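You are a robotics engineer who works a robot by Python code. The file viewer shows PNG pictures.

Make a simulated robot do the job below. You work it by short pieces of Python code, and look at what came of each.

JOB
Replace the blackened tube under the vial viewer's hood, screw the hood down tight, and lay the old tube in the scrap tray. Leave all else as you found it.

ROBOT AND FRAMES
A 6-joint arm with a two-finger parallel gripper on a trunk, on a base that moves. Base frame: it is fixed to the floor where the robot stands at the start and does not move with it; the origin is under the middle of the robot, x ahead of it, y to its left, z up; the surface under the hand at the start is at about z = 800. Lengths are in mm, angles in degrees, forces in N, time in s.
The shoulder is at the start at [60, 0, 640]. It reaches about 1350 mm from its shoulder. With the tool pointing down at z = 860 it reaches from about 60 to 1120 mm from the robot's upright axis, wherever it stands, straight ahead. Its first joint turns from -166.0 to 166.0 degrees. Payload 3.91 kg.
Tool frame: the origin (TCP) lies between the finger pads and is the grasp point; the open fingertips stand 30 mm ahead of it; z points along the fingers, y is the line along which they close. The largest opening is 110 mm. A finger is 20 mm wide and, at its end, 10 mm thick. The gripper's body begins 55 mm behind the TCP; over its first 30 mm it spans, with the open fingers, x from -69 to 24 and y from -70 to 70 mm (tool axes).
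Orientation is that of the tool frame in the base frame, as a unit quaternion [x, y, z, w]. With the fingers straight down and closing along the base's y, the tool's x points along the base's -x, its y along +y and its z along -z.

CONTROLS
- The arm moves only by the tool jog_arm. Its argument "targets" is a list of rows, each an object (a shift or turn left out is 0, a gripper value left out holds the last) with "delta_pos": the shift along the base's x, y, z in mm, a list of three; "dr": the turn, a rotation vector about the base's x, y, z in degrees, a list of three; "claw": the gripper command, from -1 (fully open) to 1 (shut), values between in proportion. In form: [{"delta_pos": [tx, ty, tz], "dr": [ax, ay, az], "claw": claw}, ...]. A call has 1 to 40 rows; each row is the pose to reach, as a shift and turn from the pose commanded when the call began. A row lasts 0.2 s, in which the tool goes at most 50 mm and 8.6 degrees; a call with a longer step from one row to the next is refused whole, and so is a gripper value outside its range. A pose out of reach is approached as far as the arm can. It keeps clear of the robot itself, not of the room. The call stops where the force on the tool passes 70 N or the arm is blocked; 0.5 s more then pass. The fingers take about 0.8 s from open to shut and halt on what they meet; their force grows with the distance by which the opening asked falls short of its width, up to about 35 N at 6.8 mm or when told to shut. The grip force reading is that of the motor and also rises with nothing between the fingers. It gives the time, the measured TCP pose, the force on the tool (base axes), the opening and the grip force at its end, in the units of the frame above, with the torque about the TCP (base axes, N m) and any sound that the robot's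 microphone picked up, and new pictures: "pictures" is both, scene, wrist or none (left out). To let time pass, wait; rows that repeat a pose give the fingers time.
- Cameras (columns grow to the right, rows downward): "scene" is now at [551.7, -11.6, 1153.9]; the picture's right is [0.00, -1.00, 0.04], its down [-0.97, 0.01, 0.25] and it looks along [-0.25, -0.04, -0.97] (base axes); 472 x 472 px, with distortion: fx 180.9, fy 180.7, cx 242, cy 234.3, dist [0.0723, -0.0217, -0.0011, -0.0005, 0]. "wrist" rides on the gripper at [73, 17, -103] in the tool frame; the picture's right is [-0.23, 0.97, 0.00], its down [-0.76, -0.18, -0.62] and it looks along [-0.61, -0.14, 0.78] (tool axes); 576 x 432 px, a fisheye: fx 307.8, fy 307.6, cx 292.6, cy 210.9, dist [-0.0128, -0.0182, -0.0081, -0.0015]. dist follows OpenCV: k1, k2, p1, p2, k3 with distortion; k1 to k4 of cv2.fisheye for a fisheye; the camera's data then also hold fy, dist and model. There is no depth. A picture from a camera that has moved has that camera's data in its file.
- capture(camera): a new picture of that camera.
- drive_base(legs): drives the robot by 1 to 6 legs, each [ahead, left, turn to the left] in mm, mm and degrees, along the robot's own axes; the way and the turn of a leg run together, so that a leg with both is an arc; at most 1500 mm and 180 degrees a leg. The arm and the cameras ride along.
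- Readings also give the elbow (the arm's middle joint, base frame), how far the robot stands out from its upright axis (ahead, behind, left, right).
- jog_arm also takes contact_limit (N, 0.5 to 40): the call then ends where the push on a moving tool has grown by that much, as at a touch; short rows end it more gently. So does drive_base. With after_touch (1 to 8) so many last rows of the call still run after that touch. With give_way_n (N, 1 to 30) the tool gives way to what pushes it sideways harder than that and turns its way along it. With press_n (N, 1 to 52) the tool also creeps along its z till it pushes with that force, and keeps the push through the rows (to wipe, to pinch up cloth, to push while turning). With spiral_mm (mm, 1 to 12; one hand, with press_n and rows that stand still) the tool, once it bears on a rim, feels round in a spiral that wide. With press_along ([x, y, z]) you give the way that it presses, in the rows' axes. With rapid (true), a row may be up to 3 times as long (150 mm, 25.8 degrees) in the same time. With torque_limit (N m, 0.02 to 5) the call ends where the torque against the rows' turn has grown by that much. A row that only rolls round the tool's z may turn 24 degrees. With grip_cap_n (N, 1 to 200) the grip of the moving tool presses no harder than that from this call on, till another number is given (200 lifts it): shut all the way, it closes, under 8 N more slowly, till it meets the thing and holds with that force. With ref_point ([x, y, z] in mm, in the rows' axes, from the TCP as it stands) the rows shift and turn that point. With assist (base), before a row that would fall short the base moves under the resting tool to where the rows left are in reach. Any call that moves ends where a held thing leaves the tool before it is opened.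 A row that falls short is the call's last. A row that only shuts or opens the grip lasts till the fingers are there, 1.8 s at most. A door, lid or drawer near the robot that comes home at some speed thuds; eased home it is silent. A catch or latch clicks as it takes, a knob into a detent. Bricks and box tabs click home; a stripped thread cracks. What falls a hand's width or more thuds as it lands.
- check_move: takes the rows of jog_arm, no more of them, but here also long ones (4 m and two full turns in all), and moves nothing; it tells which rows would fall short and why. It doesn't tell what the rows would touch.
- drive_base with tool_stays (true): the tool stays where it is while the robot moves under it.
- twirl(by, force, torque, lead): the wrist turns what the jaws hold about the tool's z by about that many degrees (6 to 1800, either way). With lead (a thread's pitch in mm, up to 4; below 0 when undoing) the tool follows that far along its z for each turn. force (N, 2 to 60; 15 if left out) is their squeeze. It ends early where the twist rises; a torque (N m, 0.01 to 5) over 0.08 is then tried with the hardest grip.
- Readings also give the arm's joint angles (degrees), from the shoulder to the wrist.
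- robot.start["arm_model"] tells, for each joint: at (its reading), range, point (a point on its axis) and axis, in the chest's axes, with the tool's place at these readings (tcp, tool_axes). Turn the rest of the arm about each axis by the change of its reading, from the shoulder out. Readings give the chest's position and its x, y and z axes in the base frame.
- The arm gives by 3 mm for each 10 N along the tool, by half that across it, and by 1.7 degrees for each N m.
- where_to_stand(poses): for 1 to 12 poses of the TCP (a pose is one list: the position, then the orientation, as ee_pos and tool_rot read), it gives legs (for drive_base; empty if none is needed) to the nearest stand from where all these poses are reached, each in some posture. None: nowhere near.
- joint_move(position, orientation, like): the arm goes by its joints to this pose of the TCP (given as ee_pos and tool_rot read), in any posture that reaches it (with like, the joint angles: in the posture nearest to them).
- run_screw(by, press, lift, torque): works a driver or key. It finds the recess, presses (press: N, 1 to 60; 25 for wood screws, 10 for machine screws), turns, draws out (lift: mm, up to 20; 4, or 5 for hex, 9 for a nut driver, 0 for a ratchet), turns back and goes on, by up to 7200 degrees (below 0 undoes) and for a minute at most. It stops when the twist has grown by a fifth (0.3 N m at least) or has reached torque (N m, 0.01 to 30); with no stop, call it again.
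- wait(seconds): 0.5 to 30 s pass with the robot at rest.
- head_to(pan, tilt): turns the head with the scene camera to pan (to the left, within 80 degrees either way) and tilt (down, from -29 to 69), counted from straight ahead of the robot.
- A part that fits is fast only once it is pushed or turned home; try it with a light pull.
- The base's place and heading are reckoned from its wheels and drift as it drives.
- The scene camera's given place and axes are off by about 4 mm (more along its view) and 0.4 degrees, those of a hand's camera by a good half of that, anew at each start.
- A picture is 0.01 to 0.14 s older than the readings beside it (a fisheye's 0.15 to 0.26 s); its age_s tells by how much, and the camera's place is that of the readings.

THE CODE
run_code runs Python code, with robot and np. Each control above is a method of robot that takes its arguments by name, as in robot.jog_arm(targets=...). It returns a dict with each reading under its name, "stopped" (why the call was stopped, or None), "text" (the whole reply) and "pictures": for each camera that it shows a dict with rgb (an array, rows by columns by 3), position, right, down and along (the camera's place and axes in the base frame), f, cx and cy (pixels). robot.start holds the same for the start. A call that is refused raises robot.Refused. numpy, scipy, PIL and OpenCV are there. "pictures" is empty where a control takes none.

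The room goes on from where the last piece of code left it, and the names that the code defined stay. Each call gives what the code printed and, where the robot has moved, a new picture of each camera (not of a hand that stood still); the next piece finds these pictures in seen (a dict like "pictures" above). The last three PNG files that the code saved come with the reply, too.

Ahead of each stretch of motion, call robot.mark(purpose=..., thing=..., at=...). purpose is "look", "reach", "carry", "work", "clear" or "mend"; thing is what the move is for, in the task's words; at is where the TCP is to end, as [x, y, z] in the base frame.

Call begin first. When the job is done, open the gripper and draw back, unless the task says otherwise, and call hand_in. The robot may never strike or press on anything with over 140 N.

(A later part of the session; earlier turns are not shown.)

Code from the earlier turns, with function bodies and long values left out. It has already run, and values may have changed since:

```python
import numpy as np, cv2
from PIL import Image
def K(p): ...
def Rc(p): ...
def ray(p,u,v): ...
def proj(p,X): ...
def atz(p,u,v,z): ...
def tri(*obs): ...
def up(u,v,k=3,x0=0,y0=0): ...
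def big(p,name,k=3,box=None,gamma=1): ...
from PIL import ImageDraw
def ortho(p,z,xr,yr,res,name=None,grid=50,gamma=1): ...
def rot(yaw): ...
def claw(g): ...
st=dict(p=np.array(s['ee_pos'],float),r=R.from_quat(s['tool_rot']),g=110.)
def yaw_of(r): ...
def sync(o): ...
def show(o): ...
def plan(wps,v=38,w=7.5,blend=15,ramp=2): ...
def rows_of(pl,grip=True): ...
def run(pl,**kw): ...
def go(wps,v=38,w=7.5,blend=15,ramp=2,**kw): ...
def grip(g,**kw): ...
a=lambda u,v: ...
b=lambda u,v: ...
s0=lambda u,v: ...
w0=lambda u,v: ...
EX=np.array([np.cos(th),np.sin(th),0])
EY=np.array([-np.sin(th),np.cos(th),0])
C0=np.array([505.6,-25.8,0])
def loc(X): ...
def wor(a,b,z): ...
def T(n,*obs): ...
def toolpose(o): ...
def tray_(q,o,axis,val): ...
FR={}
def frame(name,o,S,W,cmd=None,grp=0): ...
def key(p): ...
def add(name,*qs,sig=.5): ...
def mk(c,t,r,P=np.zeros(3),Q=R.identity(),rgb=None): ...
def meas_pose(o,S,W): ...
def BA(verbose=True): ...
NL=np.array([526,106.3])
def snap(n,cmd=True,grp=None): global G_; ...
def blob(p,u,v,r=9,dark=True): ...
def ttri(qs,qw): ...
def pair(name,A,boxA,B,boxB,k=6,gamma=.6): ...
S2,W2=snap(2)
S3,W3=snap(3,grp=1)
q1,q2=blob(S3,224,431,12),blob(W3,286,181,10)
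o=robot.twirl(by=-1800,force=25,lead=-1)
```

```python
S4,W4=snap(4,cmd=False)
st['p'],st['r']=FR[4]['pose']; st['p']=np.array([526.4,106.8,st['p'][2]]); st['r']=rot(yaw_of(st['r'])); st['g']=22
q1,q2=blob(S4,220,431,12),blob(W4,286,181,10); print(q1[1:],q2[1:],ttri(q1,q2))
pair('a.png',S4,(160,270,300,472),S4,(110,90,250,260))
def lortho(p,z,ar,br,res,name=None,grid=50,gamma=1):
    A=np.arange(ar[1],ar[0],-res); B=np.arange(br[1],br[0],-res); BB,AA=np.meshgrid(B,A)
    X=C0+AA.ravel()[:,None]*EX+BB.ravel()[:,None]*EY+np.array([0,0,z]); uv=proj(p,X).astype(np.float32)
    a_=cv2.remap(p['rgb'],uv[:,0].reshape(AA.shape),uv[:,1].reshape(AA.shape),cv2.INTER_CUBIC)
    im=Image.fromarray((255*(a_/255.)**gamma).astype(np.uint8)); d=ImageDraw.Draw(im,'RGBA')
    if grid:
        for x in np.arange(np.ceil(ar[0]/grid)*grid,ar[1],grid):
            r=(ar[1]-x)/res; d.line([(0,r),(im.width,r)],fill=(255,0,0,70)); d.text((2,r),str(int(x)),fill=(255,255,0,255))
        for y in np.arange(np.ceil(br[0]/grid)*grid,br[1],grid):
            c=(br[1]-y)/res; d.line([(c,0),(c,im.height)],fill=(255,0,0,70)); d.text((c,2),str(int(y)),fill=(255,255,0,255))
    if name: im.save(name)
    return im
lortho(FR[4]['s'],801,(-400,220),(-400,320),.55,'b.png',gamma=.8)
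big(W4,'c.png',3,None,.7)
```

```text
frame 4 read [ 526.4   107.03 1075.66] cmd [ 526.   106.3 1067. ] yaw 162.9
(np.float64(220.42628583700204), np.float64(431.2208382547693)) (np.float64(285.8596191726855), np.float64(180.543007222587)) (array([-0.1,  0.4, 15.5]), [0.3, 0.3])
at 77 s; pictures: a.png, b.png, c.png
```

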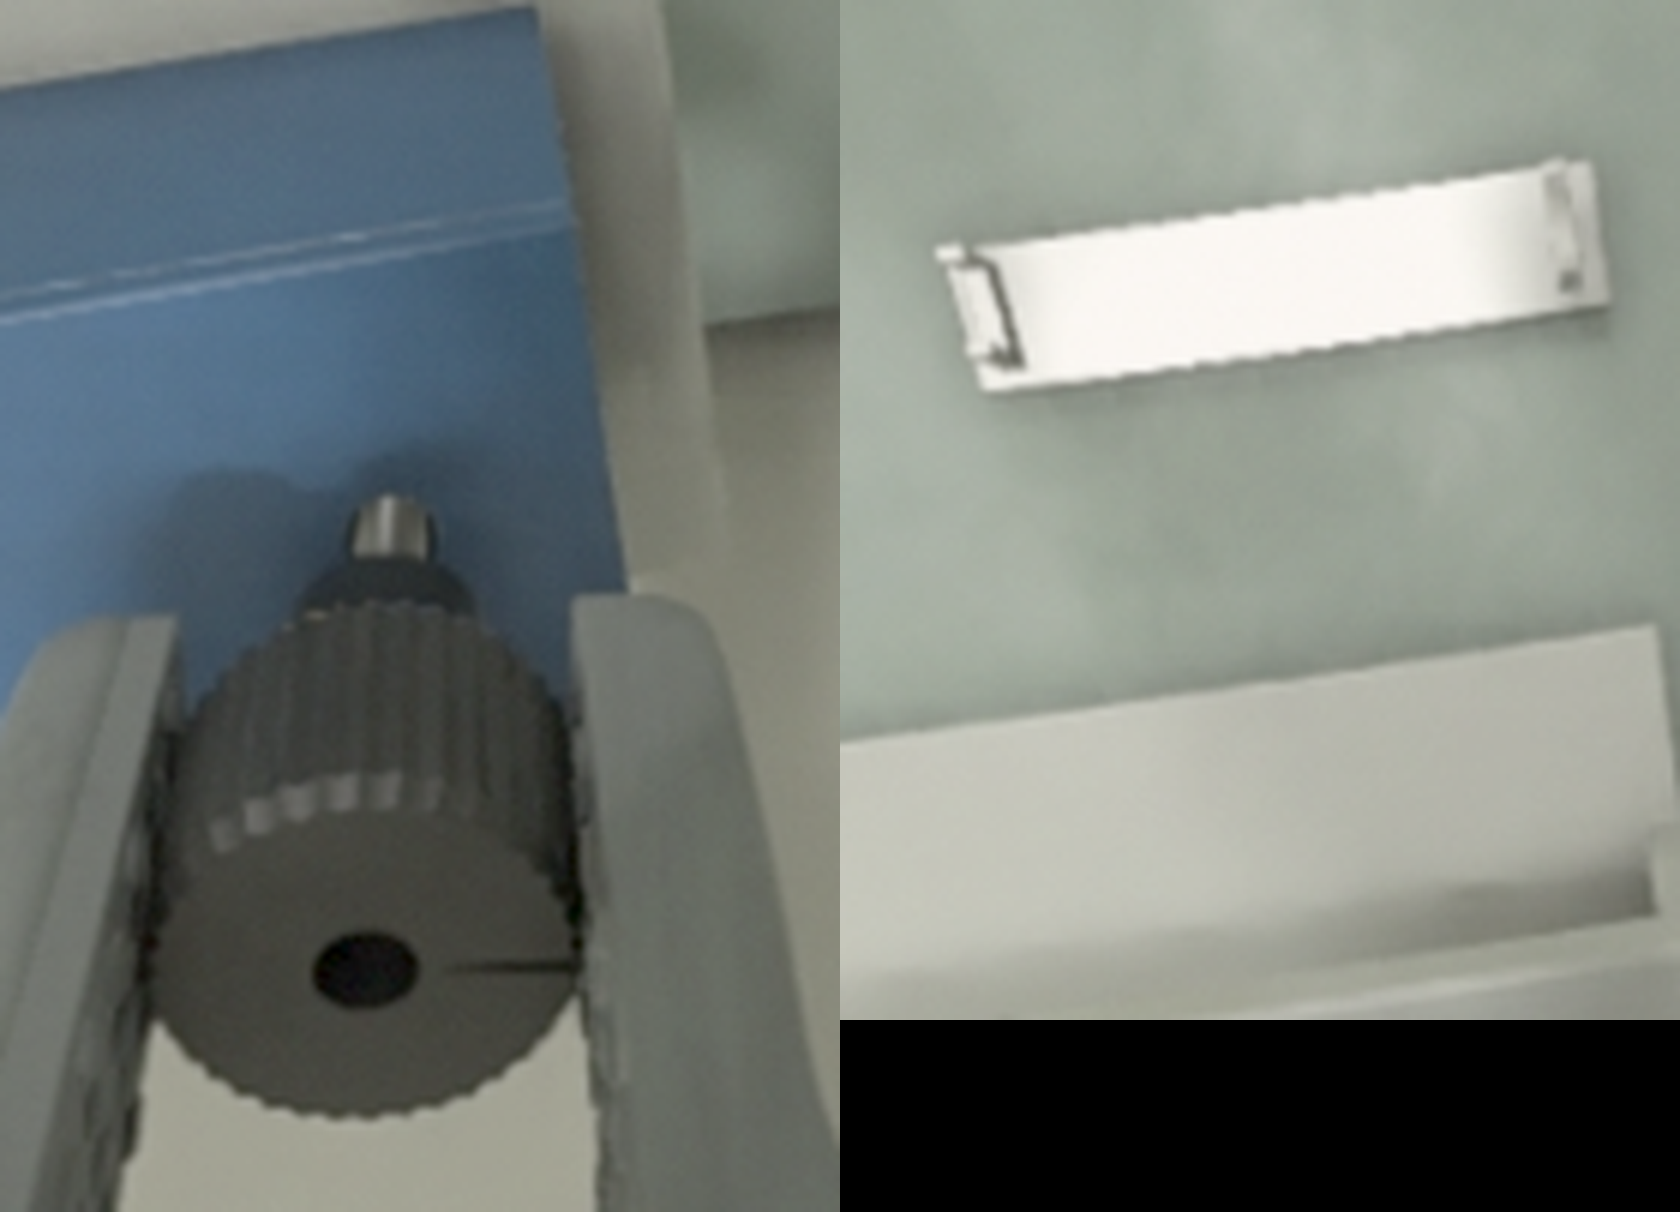

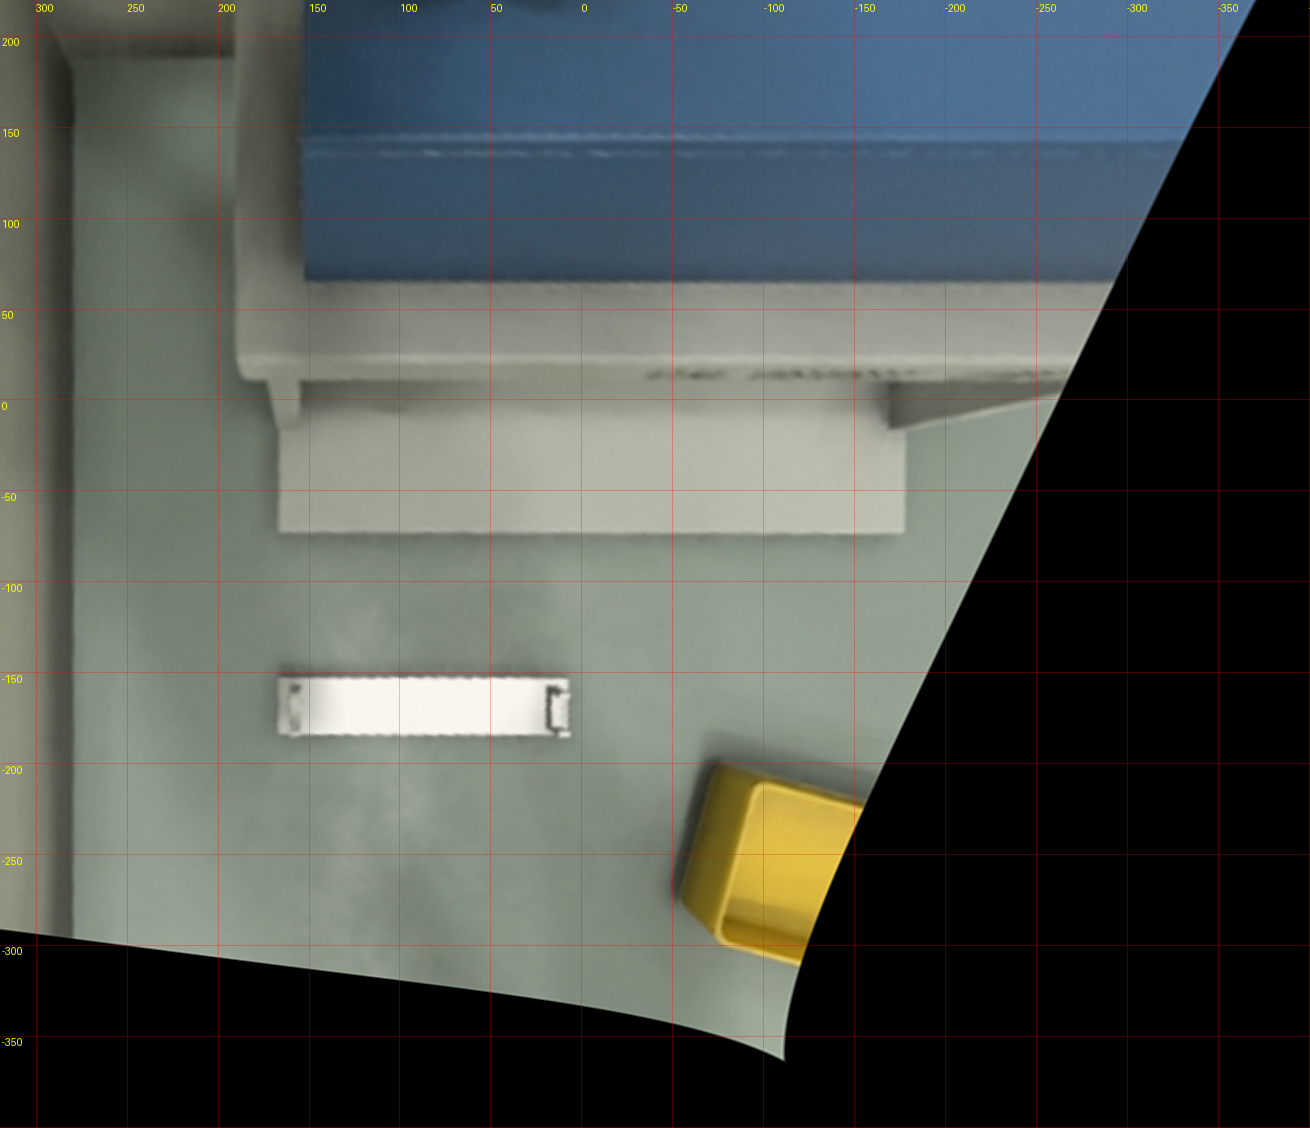

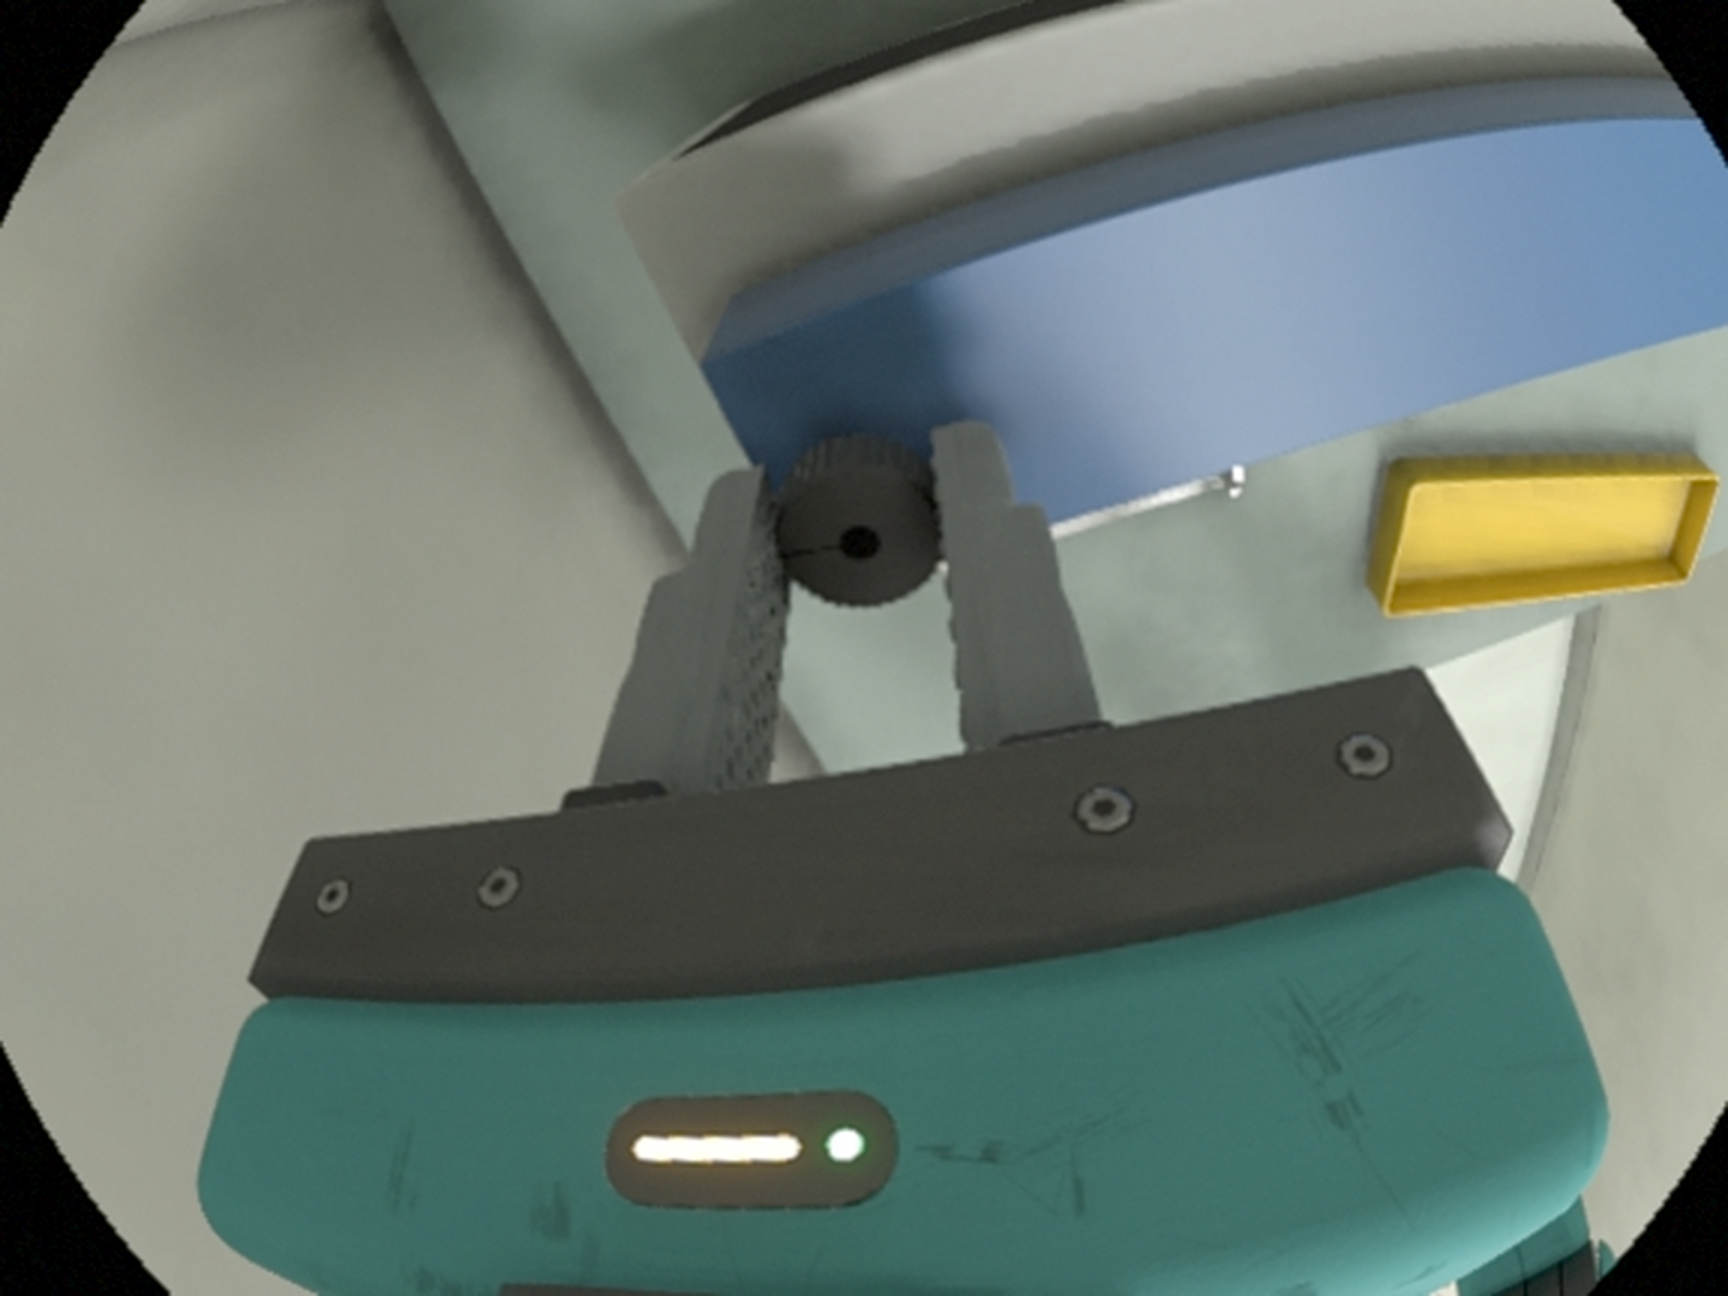

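```python
add('hNL',(S4,*up(577,226,6,160,270))); add('hNLb',(S4,*up(534,6,6,160,270))); add('hFL',(W4,*up(699,364))); add('hFLb',(W4,*up(732,296)))
add('bNL',(S4,*up(1657-840,625,6,110,90))); add('trA',(W4,*up(1390,613)),sig=.8); add('trB',(W4,*up(1716,477)),sig=1)
PL=wor(-235,130,0)[:2]; PR=wor(-235,55,0)[:2]
robot.mark(purpose='carry',thing="left thumb nut, to the bench",at=[*PL,836])
p0=st['p'].copy()
pl=plan([(p0+[0,0,40],None,None),(wor(-190,130,1085),rot(125),None),([*PL,930],rot(90),None),([*PL,852],rot(81.4),None)],blend=12,ramp=3)
print([p.round(0).tolist() for p,_,_ in pl[:5]])
print(robot.check_move(targets=rows_of(pl,False))['text'])
o=run(pl)
```

```text
[[526.0, 107.0, 1085.0], [525.0, 107.0, 1103.0], [510.0, 109.0, 1113.0], [474.0, 114.0, 1107.0], [437.0, 118.0, 1101.0]]
every row is in reach
{'stopped': None, 'time': 80.9, 'ee_pos': [294.3, 137.9, 851.9], 'wrist_force': [-0.2, 1.0, -1.4], 'wrist_torque': [-0.01, 0.01, -0.01], 'finger_gap': 26.7, 'grasp_force': 35.1, 'joint angles': [-30.9, -31.0, 0.0, 137.8, -0.3, 73.3, -50.7]} yaw 81.7 z [0.002, -0.006, -1.0]
   > joints allow a turn about the tool's z of: [220.0, -120.0]
at 81 s; pictures: scene, wrist
```

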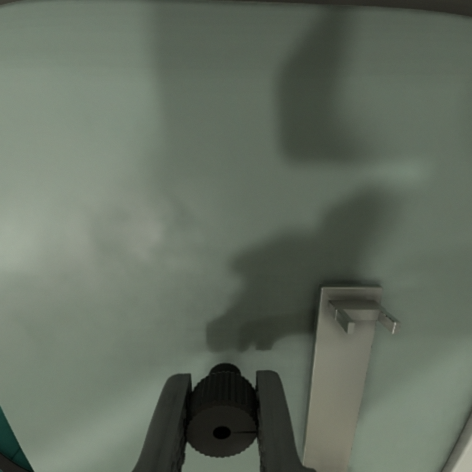

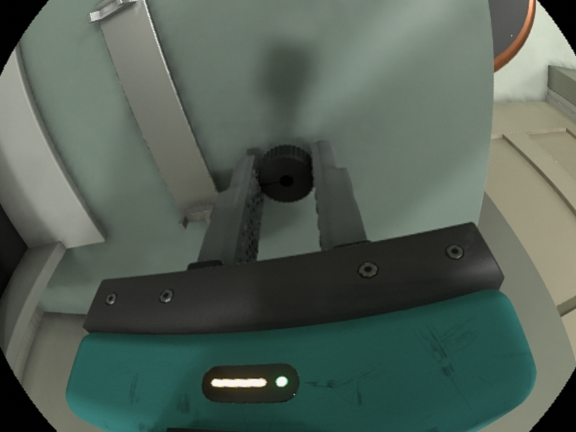

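```python
S5,W5=snap(5,grp=2)
o=go([([*PL,831],None,None)],v=3,ramp=1,contact_limit=3)
big(S5,'a.png',8,(290,260,420,370),.6); big(W5,'b.png',5,(0,0,280,280),.7)
```

```text
frame 5 read [293.72 138.17 851.96] cmd [292.68 137.88 852.  ] yaw 81.7
{'stopped': "stopped in row 8: the force on the tool changed by as much as was asked; the commanded pose now lies on the row's line, as far along as the tool got", 'time': 83.1, 'ee_pos': [292.5, 138.0, 834.8], 'wrist_force': [-0.7, -0.1, 0.5], 'wrist_torque': [0.03, 0.01, -0.02], 'finger_gap': 26.7, 'grasp_force': 33.9, 'joint angles': [-30.8, -30.6, 0.0, 139.5, -0.3, 71.3, -50.8]} yaw 81.7 z [0.002, -0.006, -1.0]
   > joints allow a turn about the tool's z of: [220.0, -120.0]
   > stopped in row 8: the force on the tool changed by as much as was asked; the commanded pose now lies on the row's line, as far along as the tool got
at 83 s; pictures: scene, wrist, a.png, b.png
```

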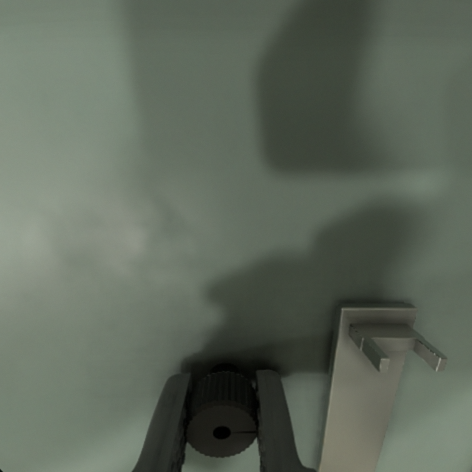

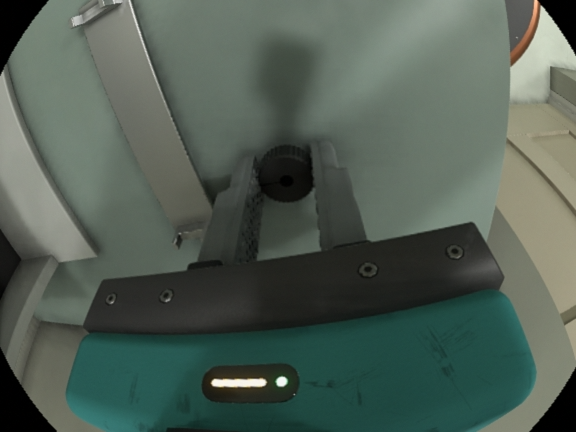

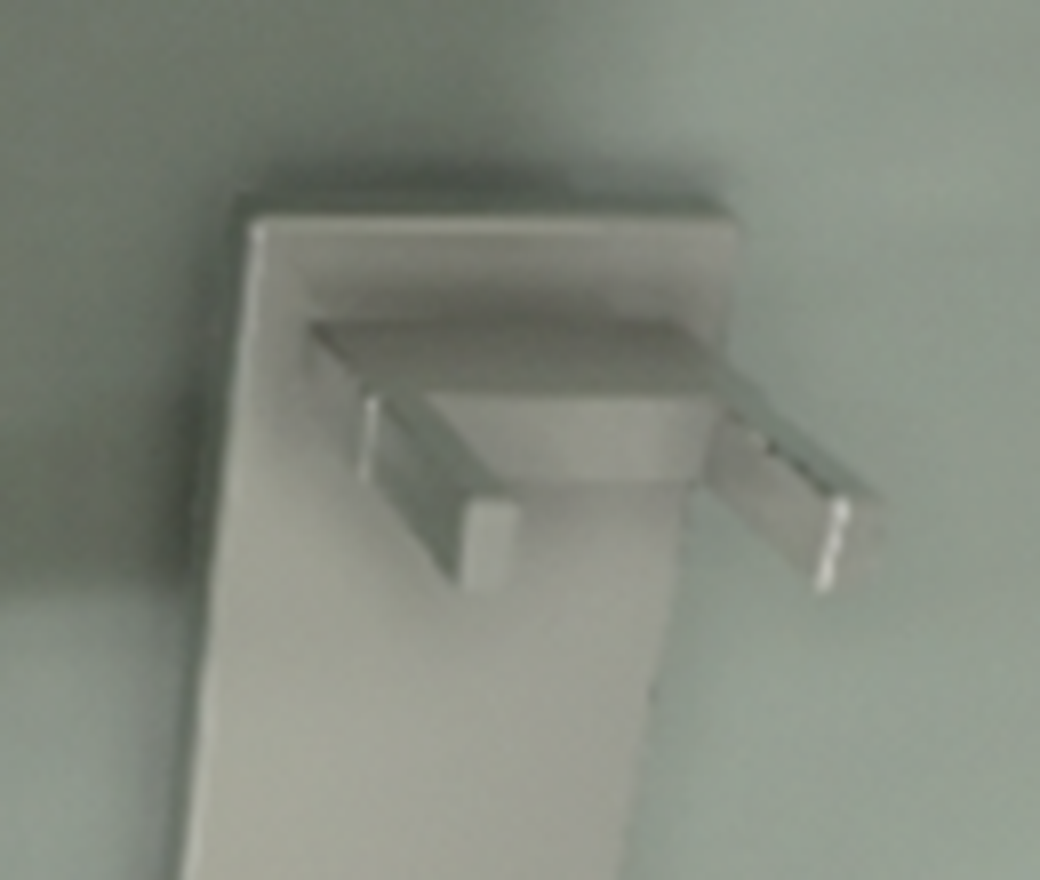

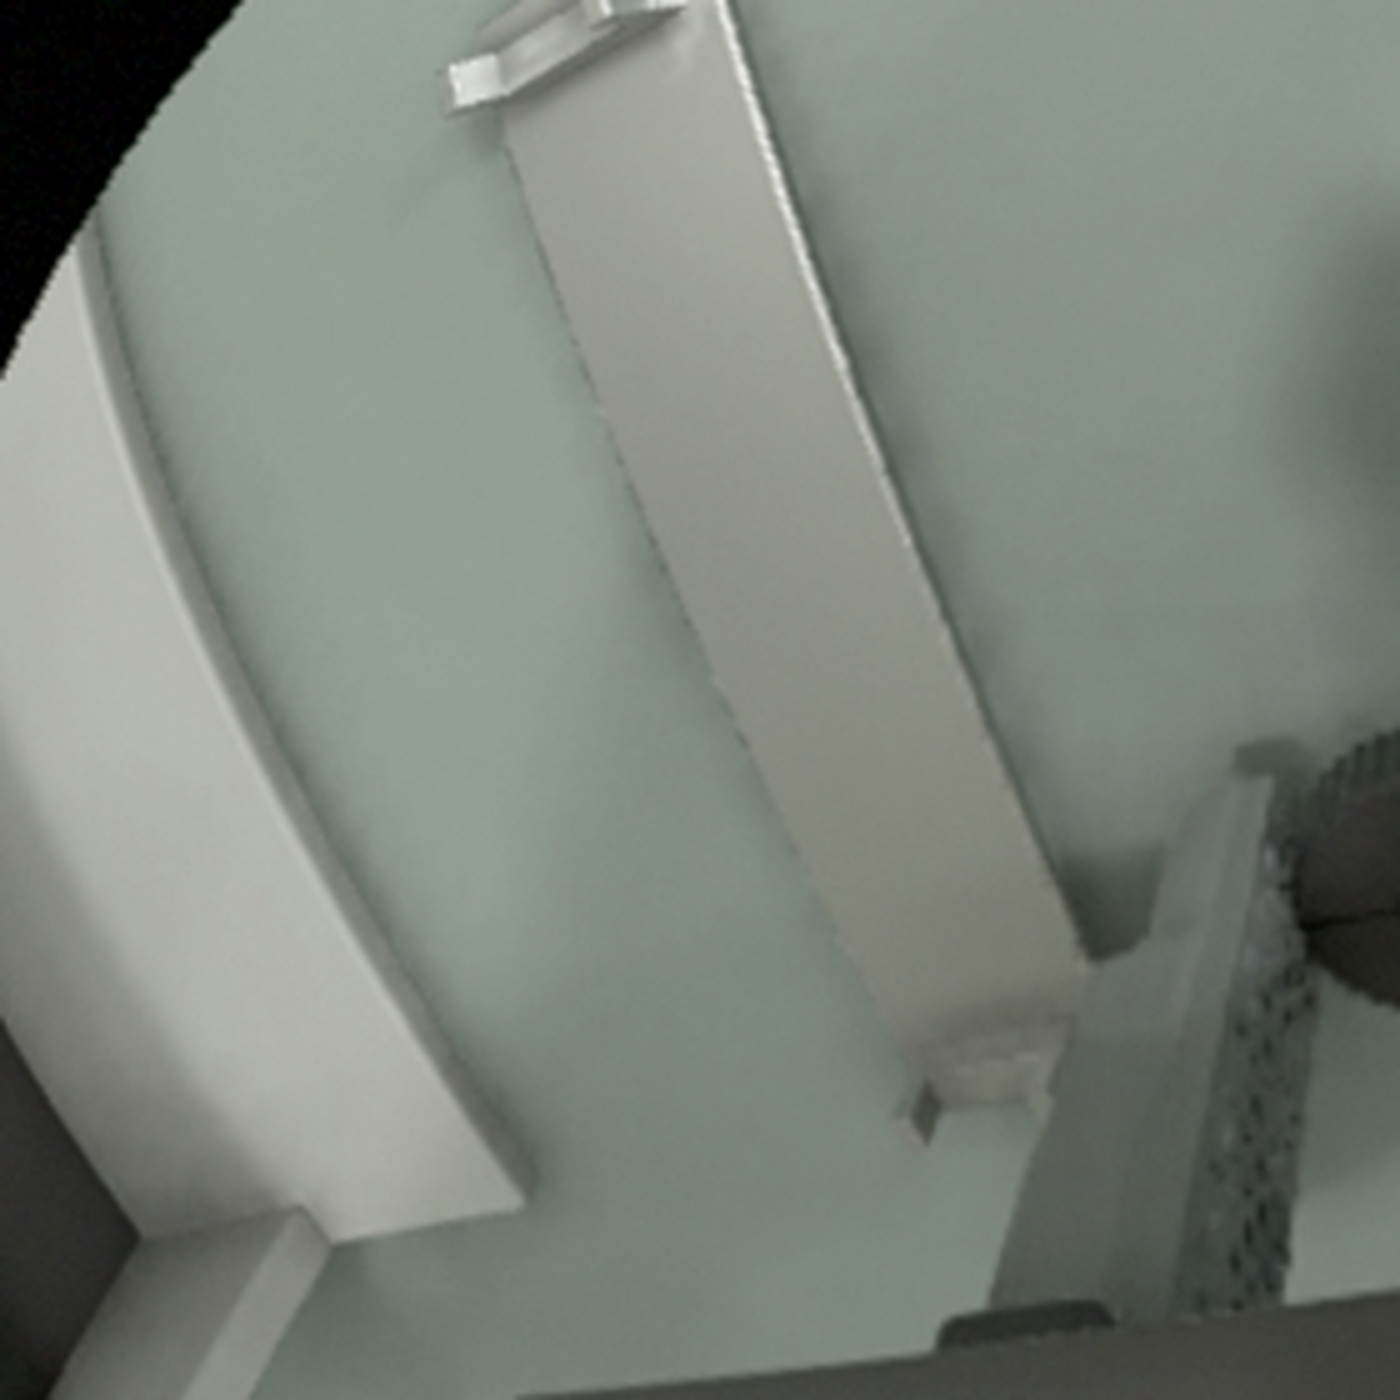

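```python
st['p'][:2]=PL+[.4,.2]; st['r']=rot(81.4)
S6,W6=snap(6,cmd=False); st['p'][2]=FR[6]['pose'][0][2]
robot.mark(purpose='clear',thing="left thumb nut",at=[*PL,880])
grip(42)
NR=np.array([486.2,-156.6])
robot.mark(purpose='reach',thing="hood's right thumb nut",at=[*NR,1066])
o=go([([*PL,895],None,None),(wor(-140,-20,1105),rot(35),None),([*NR,1112],rot(-6),None),([*NR,1090],rot(-8.6),None)],blend=14,ramp=3)
```

```text
frame 6 read [292.63 137.83 834.63] cmd [293.08 138.08 834.8 ] yaw 81.7
{'stopped': None, 'time': 83.9, 'ee_pos': [292.5, 138.4, 834.6], 'wrist_force': [0.5, 0.7, -0.1], 'wrist_torque': [-0.02, 0.01, 0.01], 'finger_gap': 41.9, 'grasp_force': 0.0, 'joint angles': [-30.9, -30.6, 0.0, 139.5, -0.3, 71.2, -50.7]} yaw 81.7 z [0.002, -0.006, -1.0]
   > mean force: [-0.31, 0.12, -0.23]
   > joints allow a turn about the tool's z of: [220.0, -120.0]
{'stopped': None, 'time': 88.6, 'ee_pos': [486.2, -156.0, 1089.7], 'wrist_force': [1.1, 0.5, 0.3], 'wrist_torque': [0.02, -0.02, 0.0], 'finger_gap': 41.9, 'grasp_force': 0.1, 'joint angles': [20.2, -13.4, 0.0, 101.0, -0.1, 92.5, -11.6]} yaw -8.6 z [-0.004, -0.004, -1.0]
   > joints allow a turn about the tool's z of: [180.0, -160.0]
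at 89 s; pictures: scene, wrist
```

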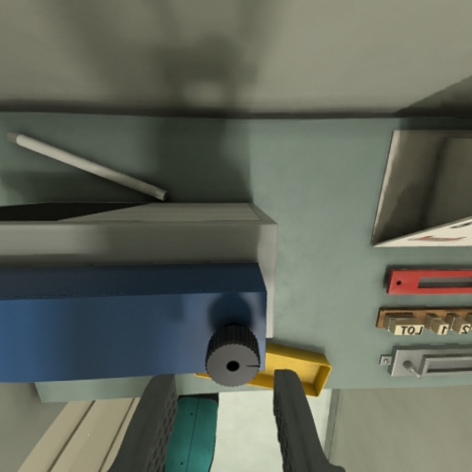

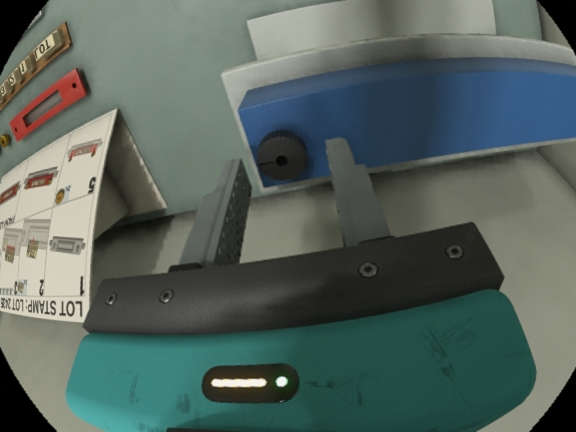

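```python
S7,W7=snap(7,grp=3)
q1,q2=blob(S7,232,366,10),blob(W7,282,160,9); X,e=ttri(q1,q2); print(X,e, FR[7]['pose'][1].apply(X)); add('nutR',q1,q2,sig=.3)
pair('a.png',S7,(150,180,290,400),W7,(200,0,340,220))
big(S7,'b.png',8,(0,105,190,235),.6)
big(S6,'c.png',8,(320,290,460,390),.6)
```

```text
frame 7 read [ 485.63 -156.22 1089.99] cmd [ 486.2 -156.6 1090. ] yaw -8.6
[-1.6 -3.2 38.8] [0.1, 0.1] [  0.96  -3.45 -38.8 ]
at 89 s; pictures: a.png, b.png, c.png
```

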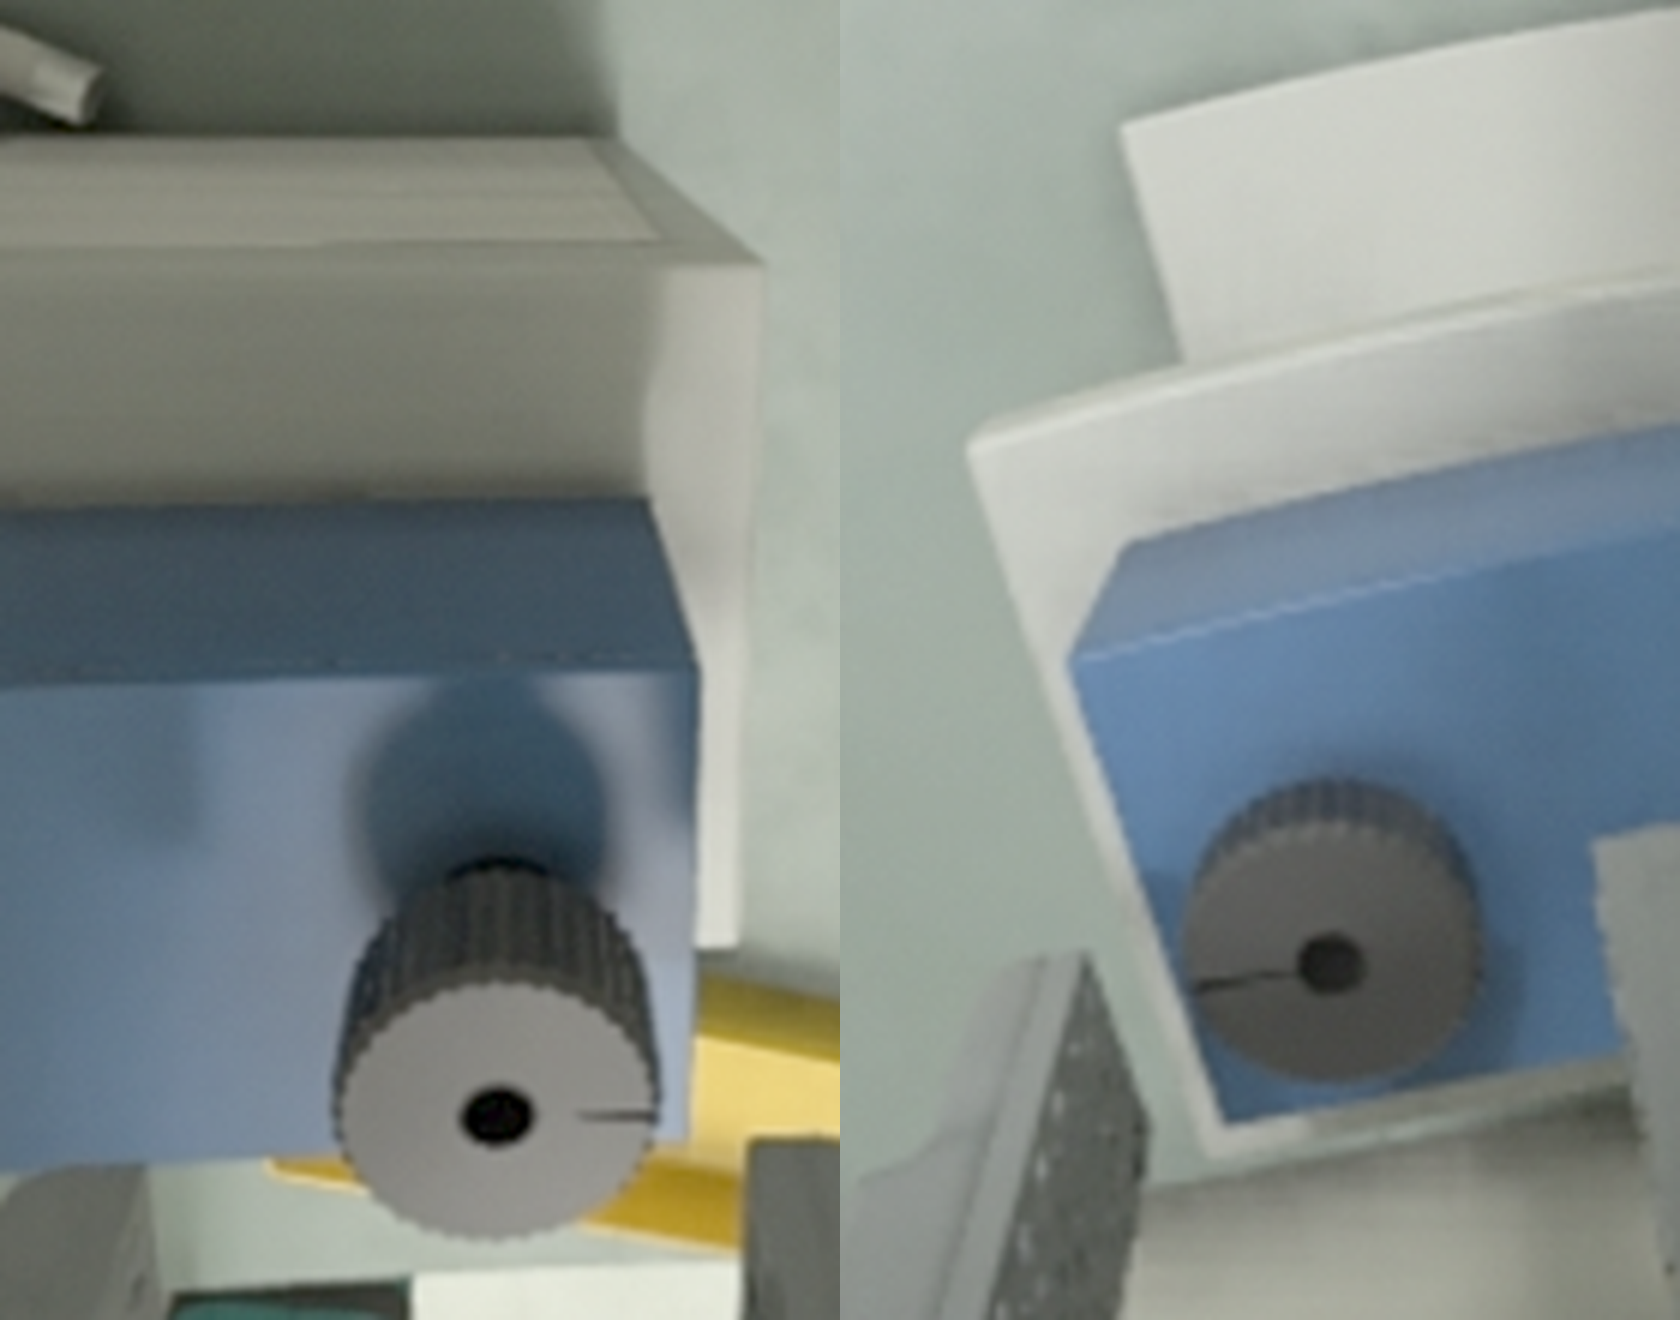

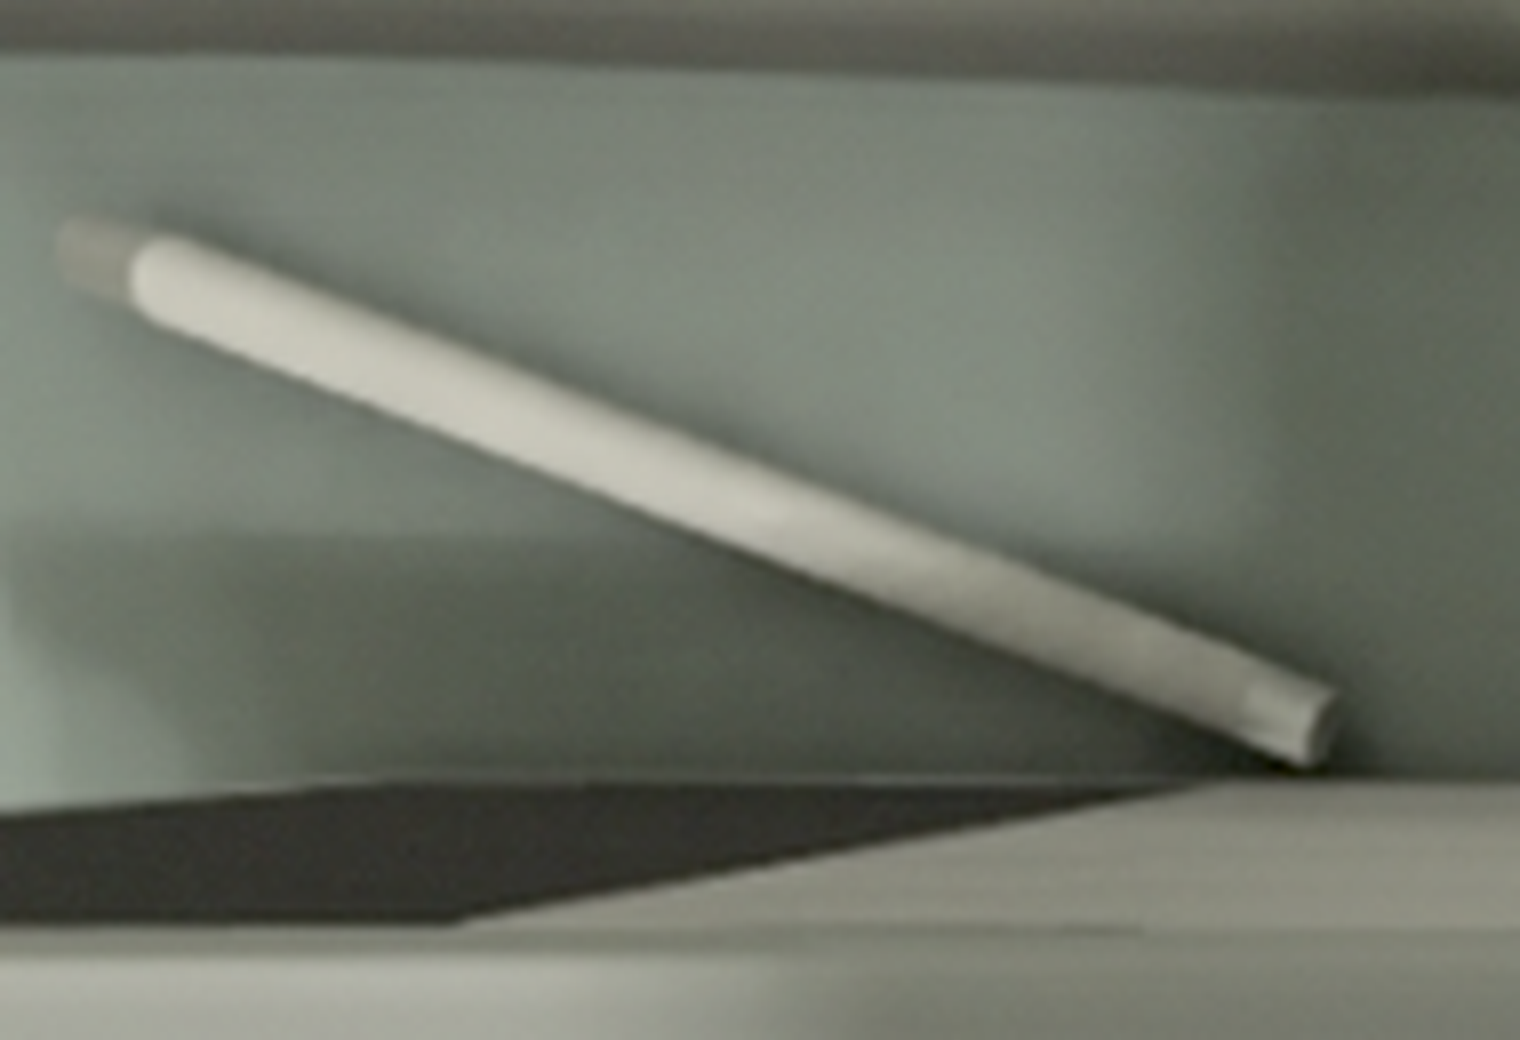

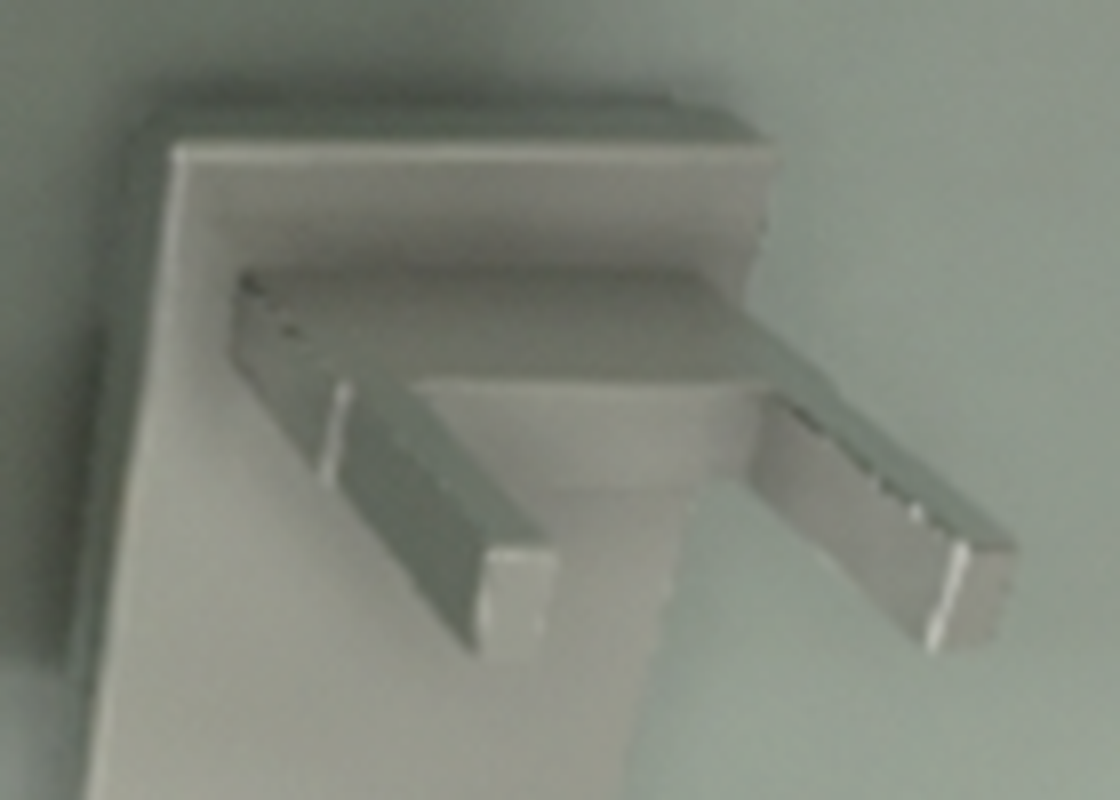

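```python
s7=lambda u,v:(S7,*up(u,v,6,150,180)); w7=lambda u,v:(W7,*up(u-840,v,6,200,0))
add('hFR',s7(701,672),w7(1226,1125)); add('hNR',s7(690,1141),w7(1068,666)); add('bNR',w7(1120,126)); add('dFR',s7(766,266),w7(1207,1160),sig=1)
add('hNRb',w7(1124,545),w0(346,437)); add('dNR',w7(967,450),w0(300,402),sig=1)
add('tubeL',(S7,*up(72,250,8,0,105)),sig=1); add('tubeR',(S7,*up(1324,728,8,0,105)),a(802,423),sig=1)
NR=NR+[0.9,-3.4]
o=go([([*NR,1066],None,None)],v=12)
robot.mark(purpose='work',thing="undo the hood's right thumb nut",at=[*NR,1075])
o=robot.twirl(by=-1800,force=28,lead=-1); st['o']=o; show(o)
```

```text
{'stopped': None, 'time': 90.0, 'ee_pos': [486.4, -160.8, 1066.6], 'wrist_force': [0.1, 0.4, -0.8], 'wrist_torque': [-0.01, 0.02, -0.03], 'finger_gap': 41.9, 'grasp_force': 0.0, 'joint angles': [20.6, -13.4, 0.0, 103.5, -0.1, 90.1, -12.0]} yaw -8.6 z [-0.004, -0.002, -1.0]
   > joints allow a turn about the tool's z of: [180.0, -160.0]
{'stopped': None, 'time': 149.8, 'ee_pos': [487.5, -159.5, 1071.0], 'wrist_force': [0.2, 0.7, -0.2], 'wrist_torque': [0.0, 0.0, 0.01], 'finger_gap': 42.0, 'grasp_force': 0.1, 'joint angles': [20.6, -13.6, 0.0, 103.1, 0.0, 89.9, -152.1]} yaw 131.6 z [0.007, -0.003, -1.0]
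   > mean force: [-0.28, -0.37, -1.47]
   > fingers rolled: -1400.0
   > strokes: 9
at 150 s; pictures: scene, wrist
```

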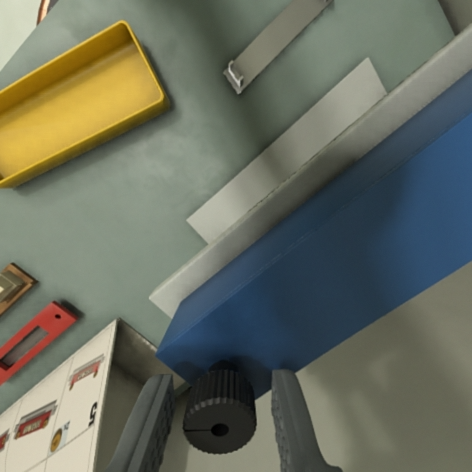

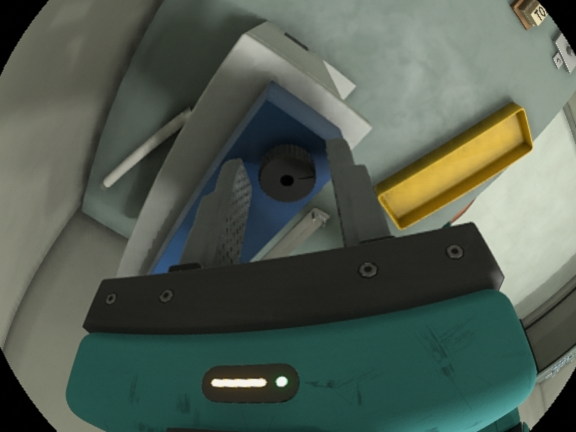

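```python
S8,W8=snap(8,cmd=False)
print(ttri(blob(S8,220,430,12),blob(W8,287,180,10)))
o=robot.twirl(by=-900,force=25,lead=-1); st['o']=o; show(o)
```

```text
frame 8 read [ 487.31 -160.21 1070.85] cmd [ 487.1 -160.  1066. ] yaw 131.6
(array([-0.2,  0.8, 16. ]), [0.3, 0.3])
{'stopped': 'it has come off its thread and is still held', 'time': 161.7, 'ee_pos': [488.0, -160.4, 1075.9], 'wrist_force': [0.0, 0.2, 0.1], 'wrist_torque': [-0.03, 0.05, 0.01], 'finger_gap': 26.9, 'grasp_force': 21.0, 'joint angles': [20.6, -13.5, 0.0, 102.5, -0.1, 90.7, -152.1]} yaw 131.6 z [0.004, -0.006, -1.0]
   > fingers rolled: -180.0
   > strokes: 2
   > stopped: it has come off its thread and is still held
at 162 s; pictures: scene, wrist
```

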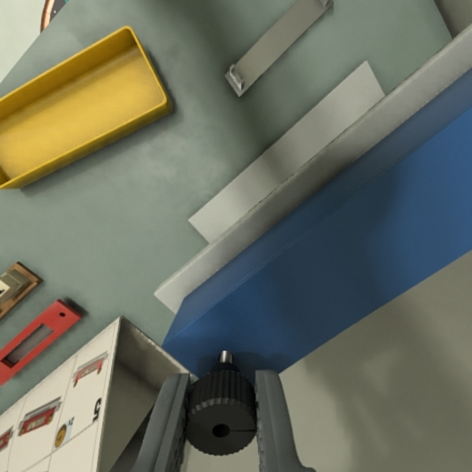

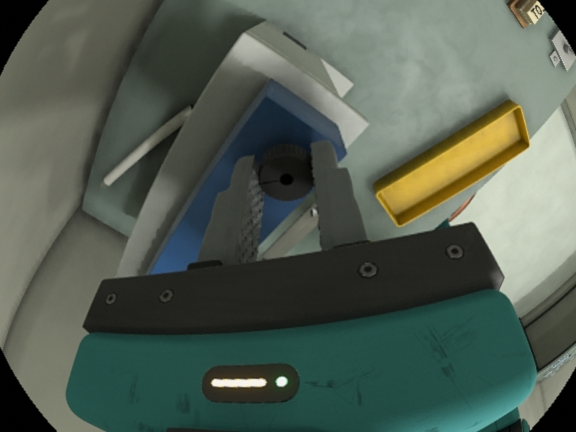

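```python
S9,W9=snap(9,cmd=False)
print(ttri(blob(S9,220,430,12),blob(W9,287,180,10)))
st['p']=np.array([487.2,-160.1,FR[9]['pose'][0][2]]); st['r']=rot(yaw_of(FR[9]['pose'][1])); st['g']=22
robot.mark(purpose='carry',thing="right thumb nut, to the bench",at=[*PR,836])
p0=st['p'].copy()
o=go([(p0+[0,0,40],None,None),(wor(-170,-30,1090),rot(100),None),([*PR,930],rot(84),None),([*PR,845],rot(81.4),None)],blend=12,ramp=3)
if not o['stopped']: o=go([([*PR,831],None,None)],v=2.5,ramp=1,contact_limit=3)
```

```text
frame 9 read [ 487.06 -160.46 1076.15] cmd [ 487.1 -160.  1066. ] yaw 131.5
(array([ 0.6,  0.7, 16.2]), [0.1, 0.1])
{'stopped': None, 'time': 166.0, 'ee_pos': [279.5, 63.4, 845.2], 'wrist_force': [-0.2, 0.6, -0.1], 'wrist_torque': [0.03, 0.01, 0.0], 'finger_gap': 27.0, 'grasp_force': 34.3, 'joint angles': [-16.4, -36.0, 0.0, 140.9, -0.3, 75.2, -65.3]} yaw 81.7 z [-0.0, -0.003, -1.0]
   > joints allow a turn about the tool's z of: [230.0, -100.0]
{'stopped': "stopped in row 7: the force on the tool changed by as much as was asked; the commanded pose now lies on the row's line, as far along as the tool got", 'time': 167.9, 'ee_pos': [281.1, 63.3, 835.6], 'wrist_force': [-0.2, 0.5, 0.1], 'wrist_torque': [-0.01, 0.0, 0.04], 'finger_gap': 27.0, 'grasp_force': 34.0, 'joint angles': [-16.2, -35.7, 0.0, 141.8, -0.3, 74.0, -65.5]} yaw 81.7 z [-0.0, -0.003, -1.0]
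   > joints allow a turn about the tool's z of: [230.0, -100.0]
   > stopped in row 7: the force on the tool changed by as much as was asked; the commanded pose now lies on the row's line, as far along as the tool got
at 168 s; pictures: scene, wrist
```

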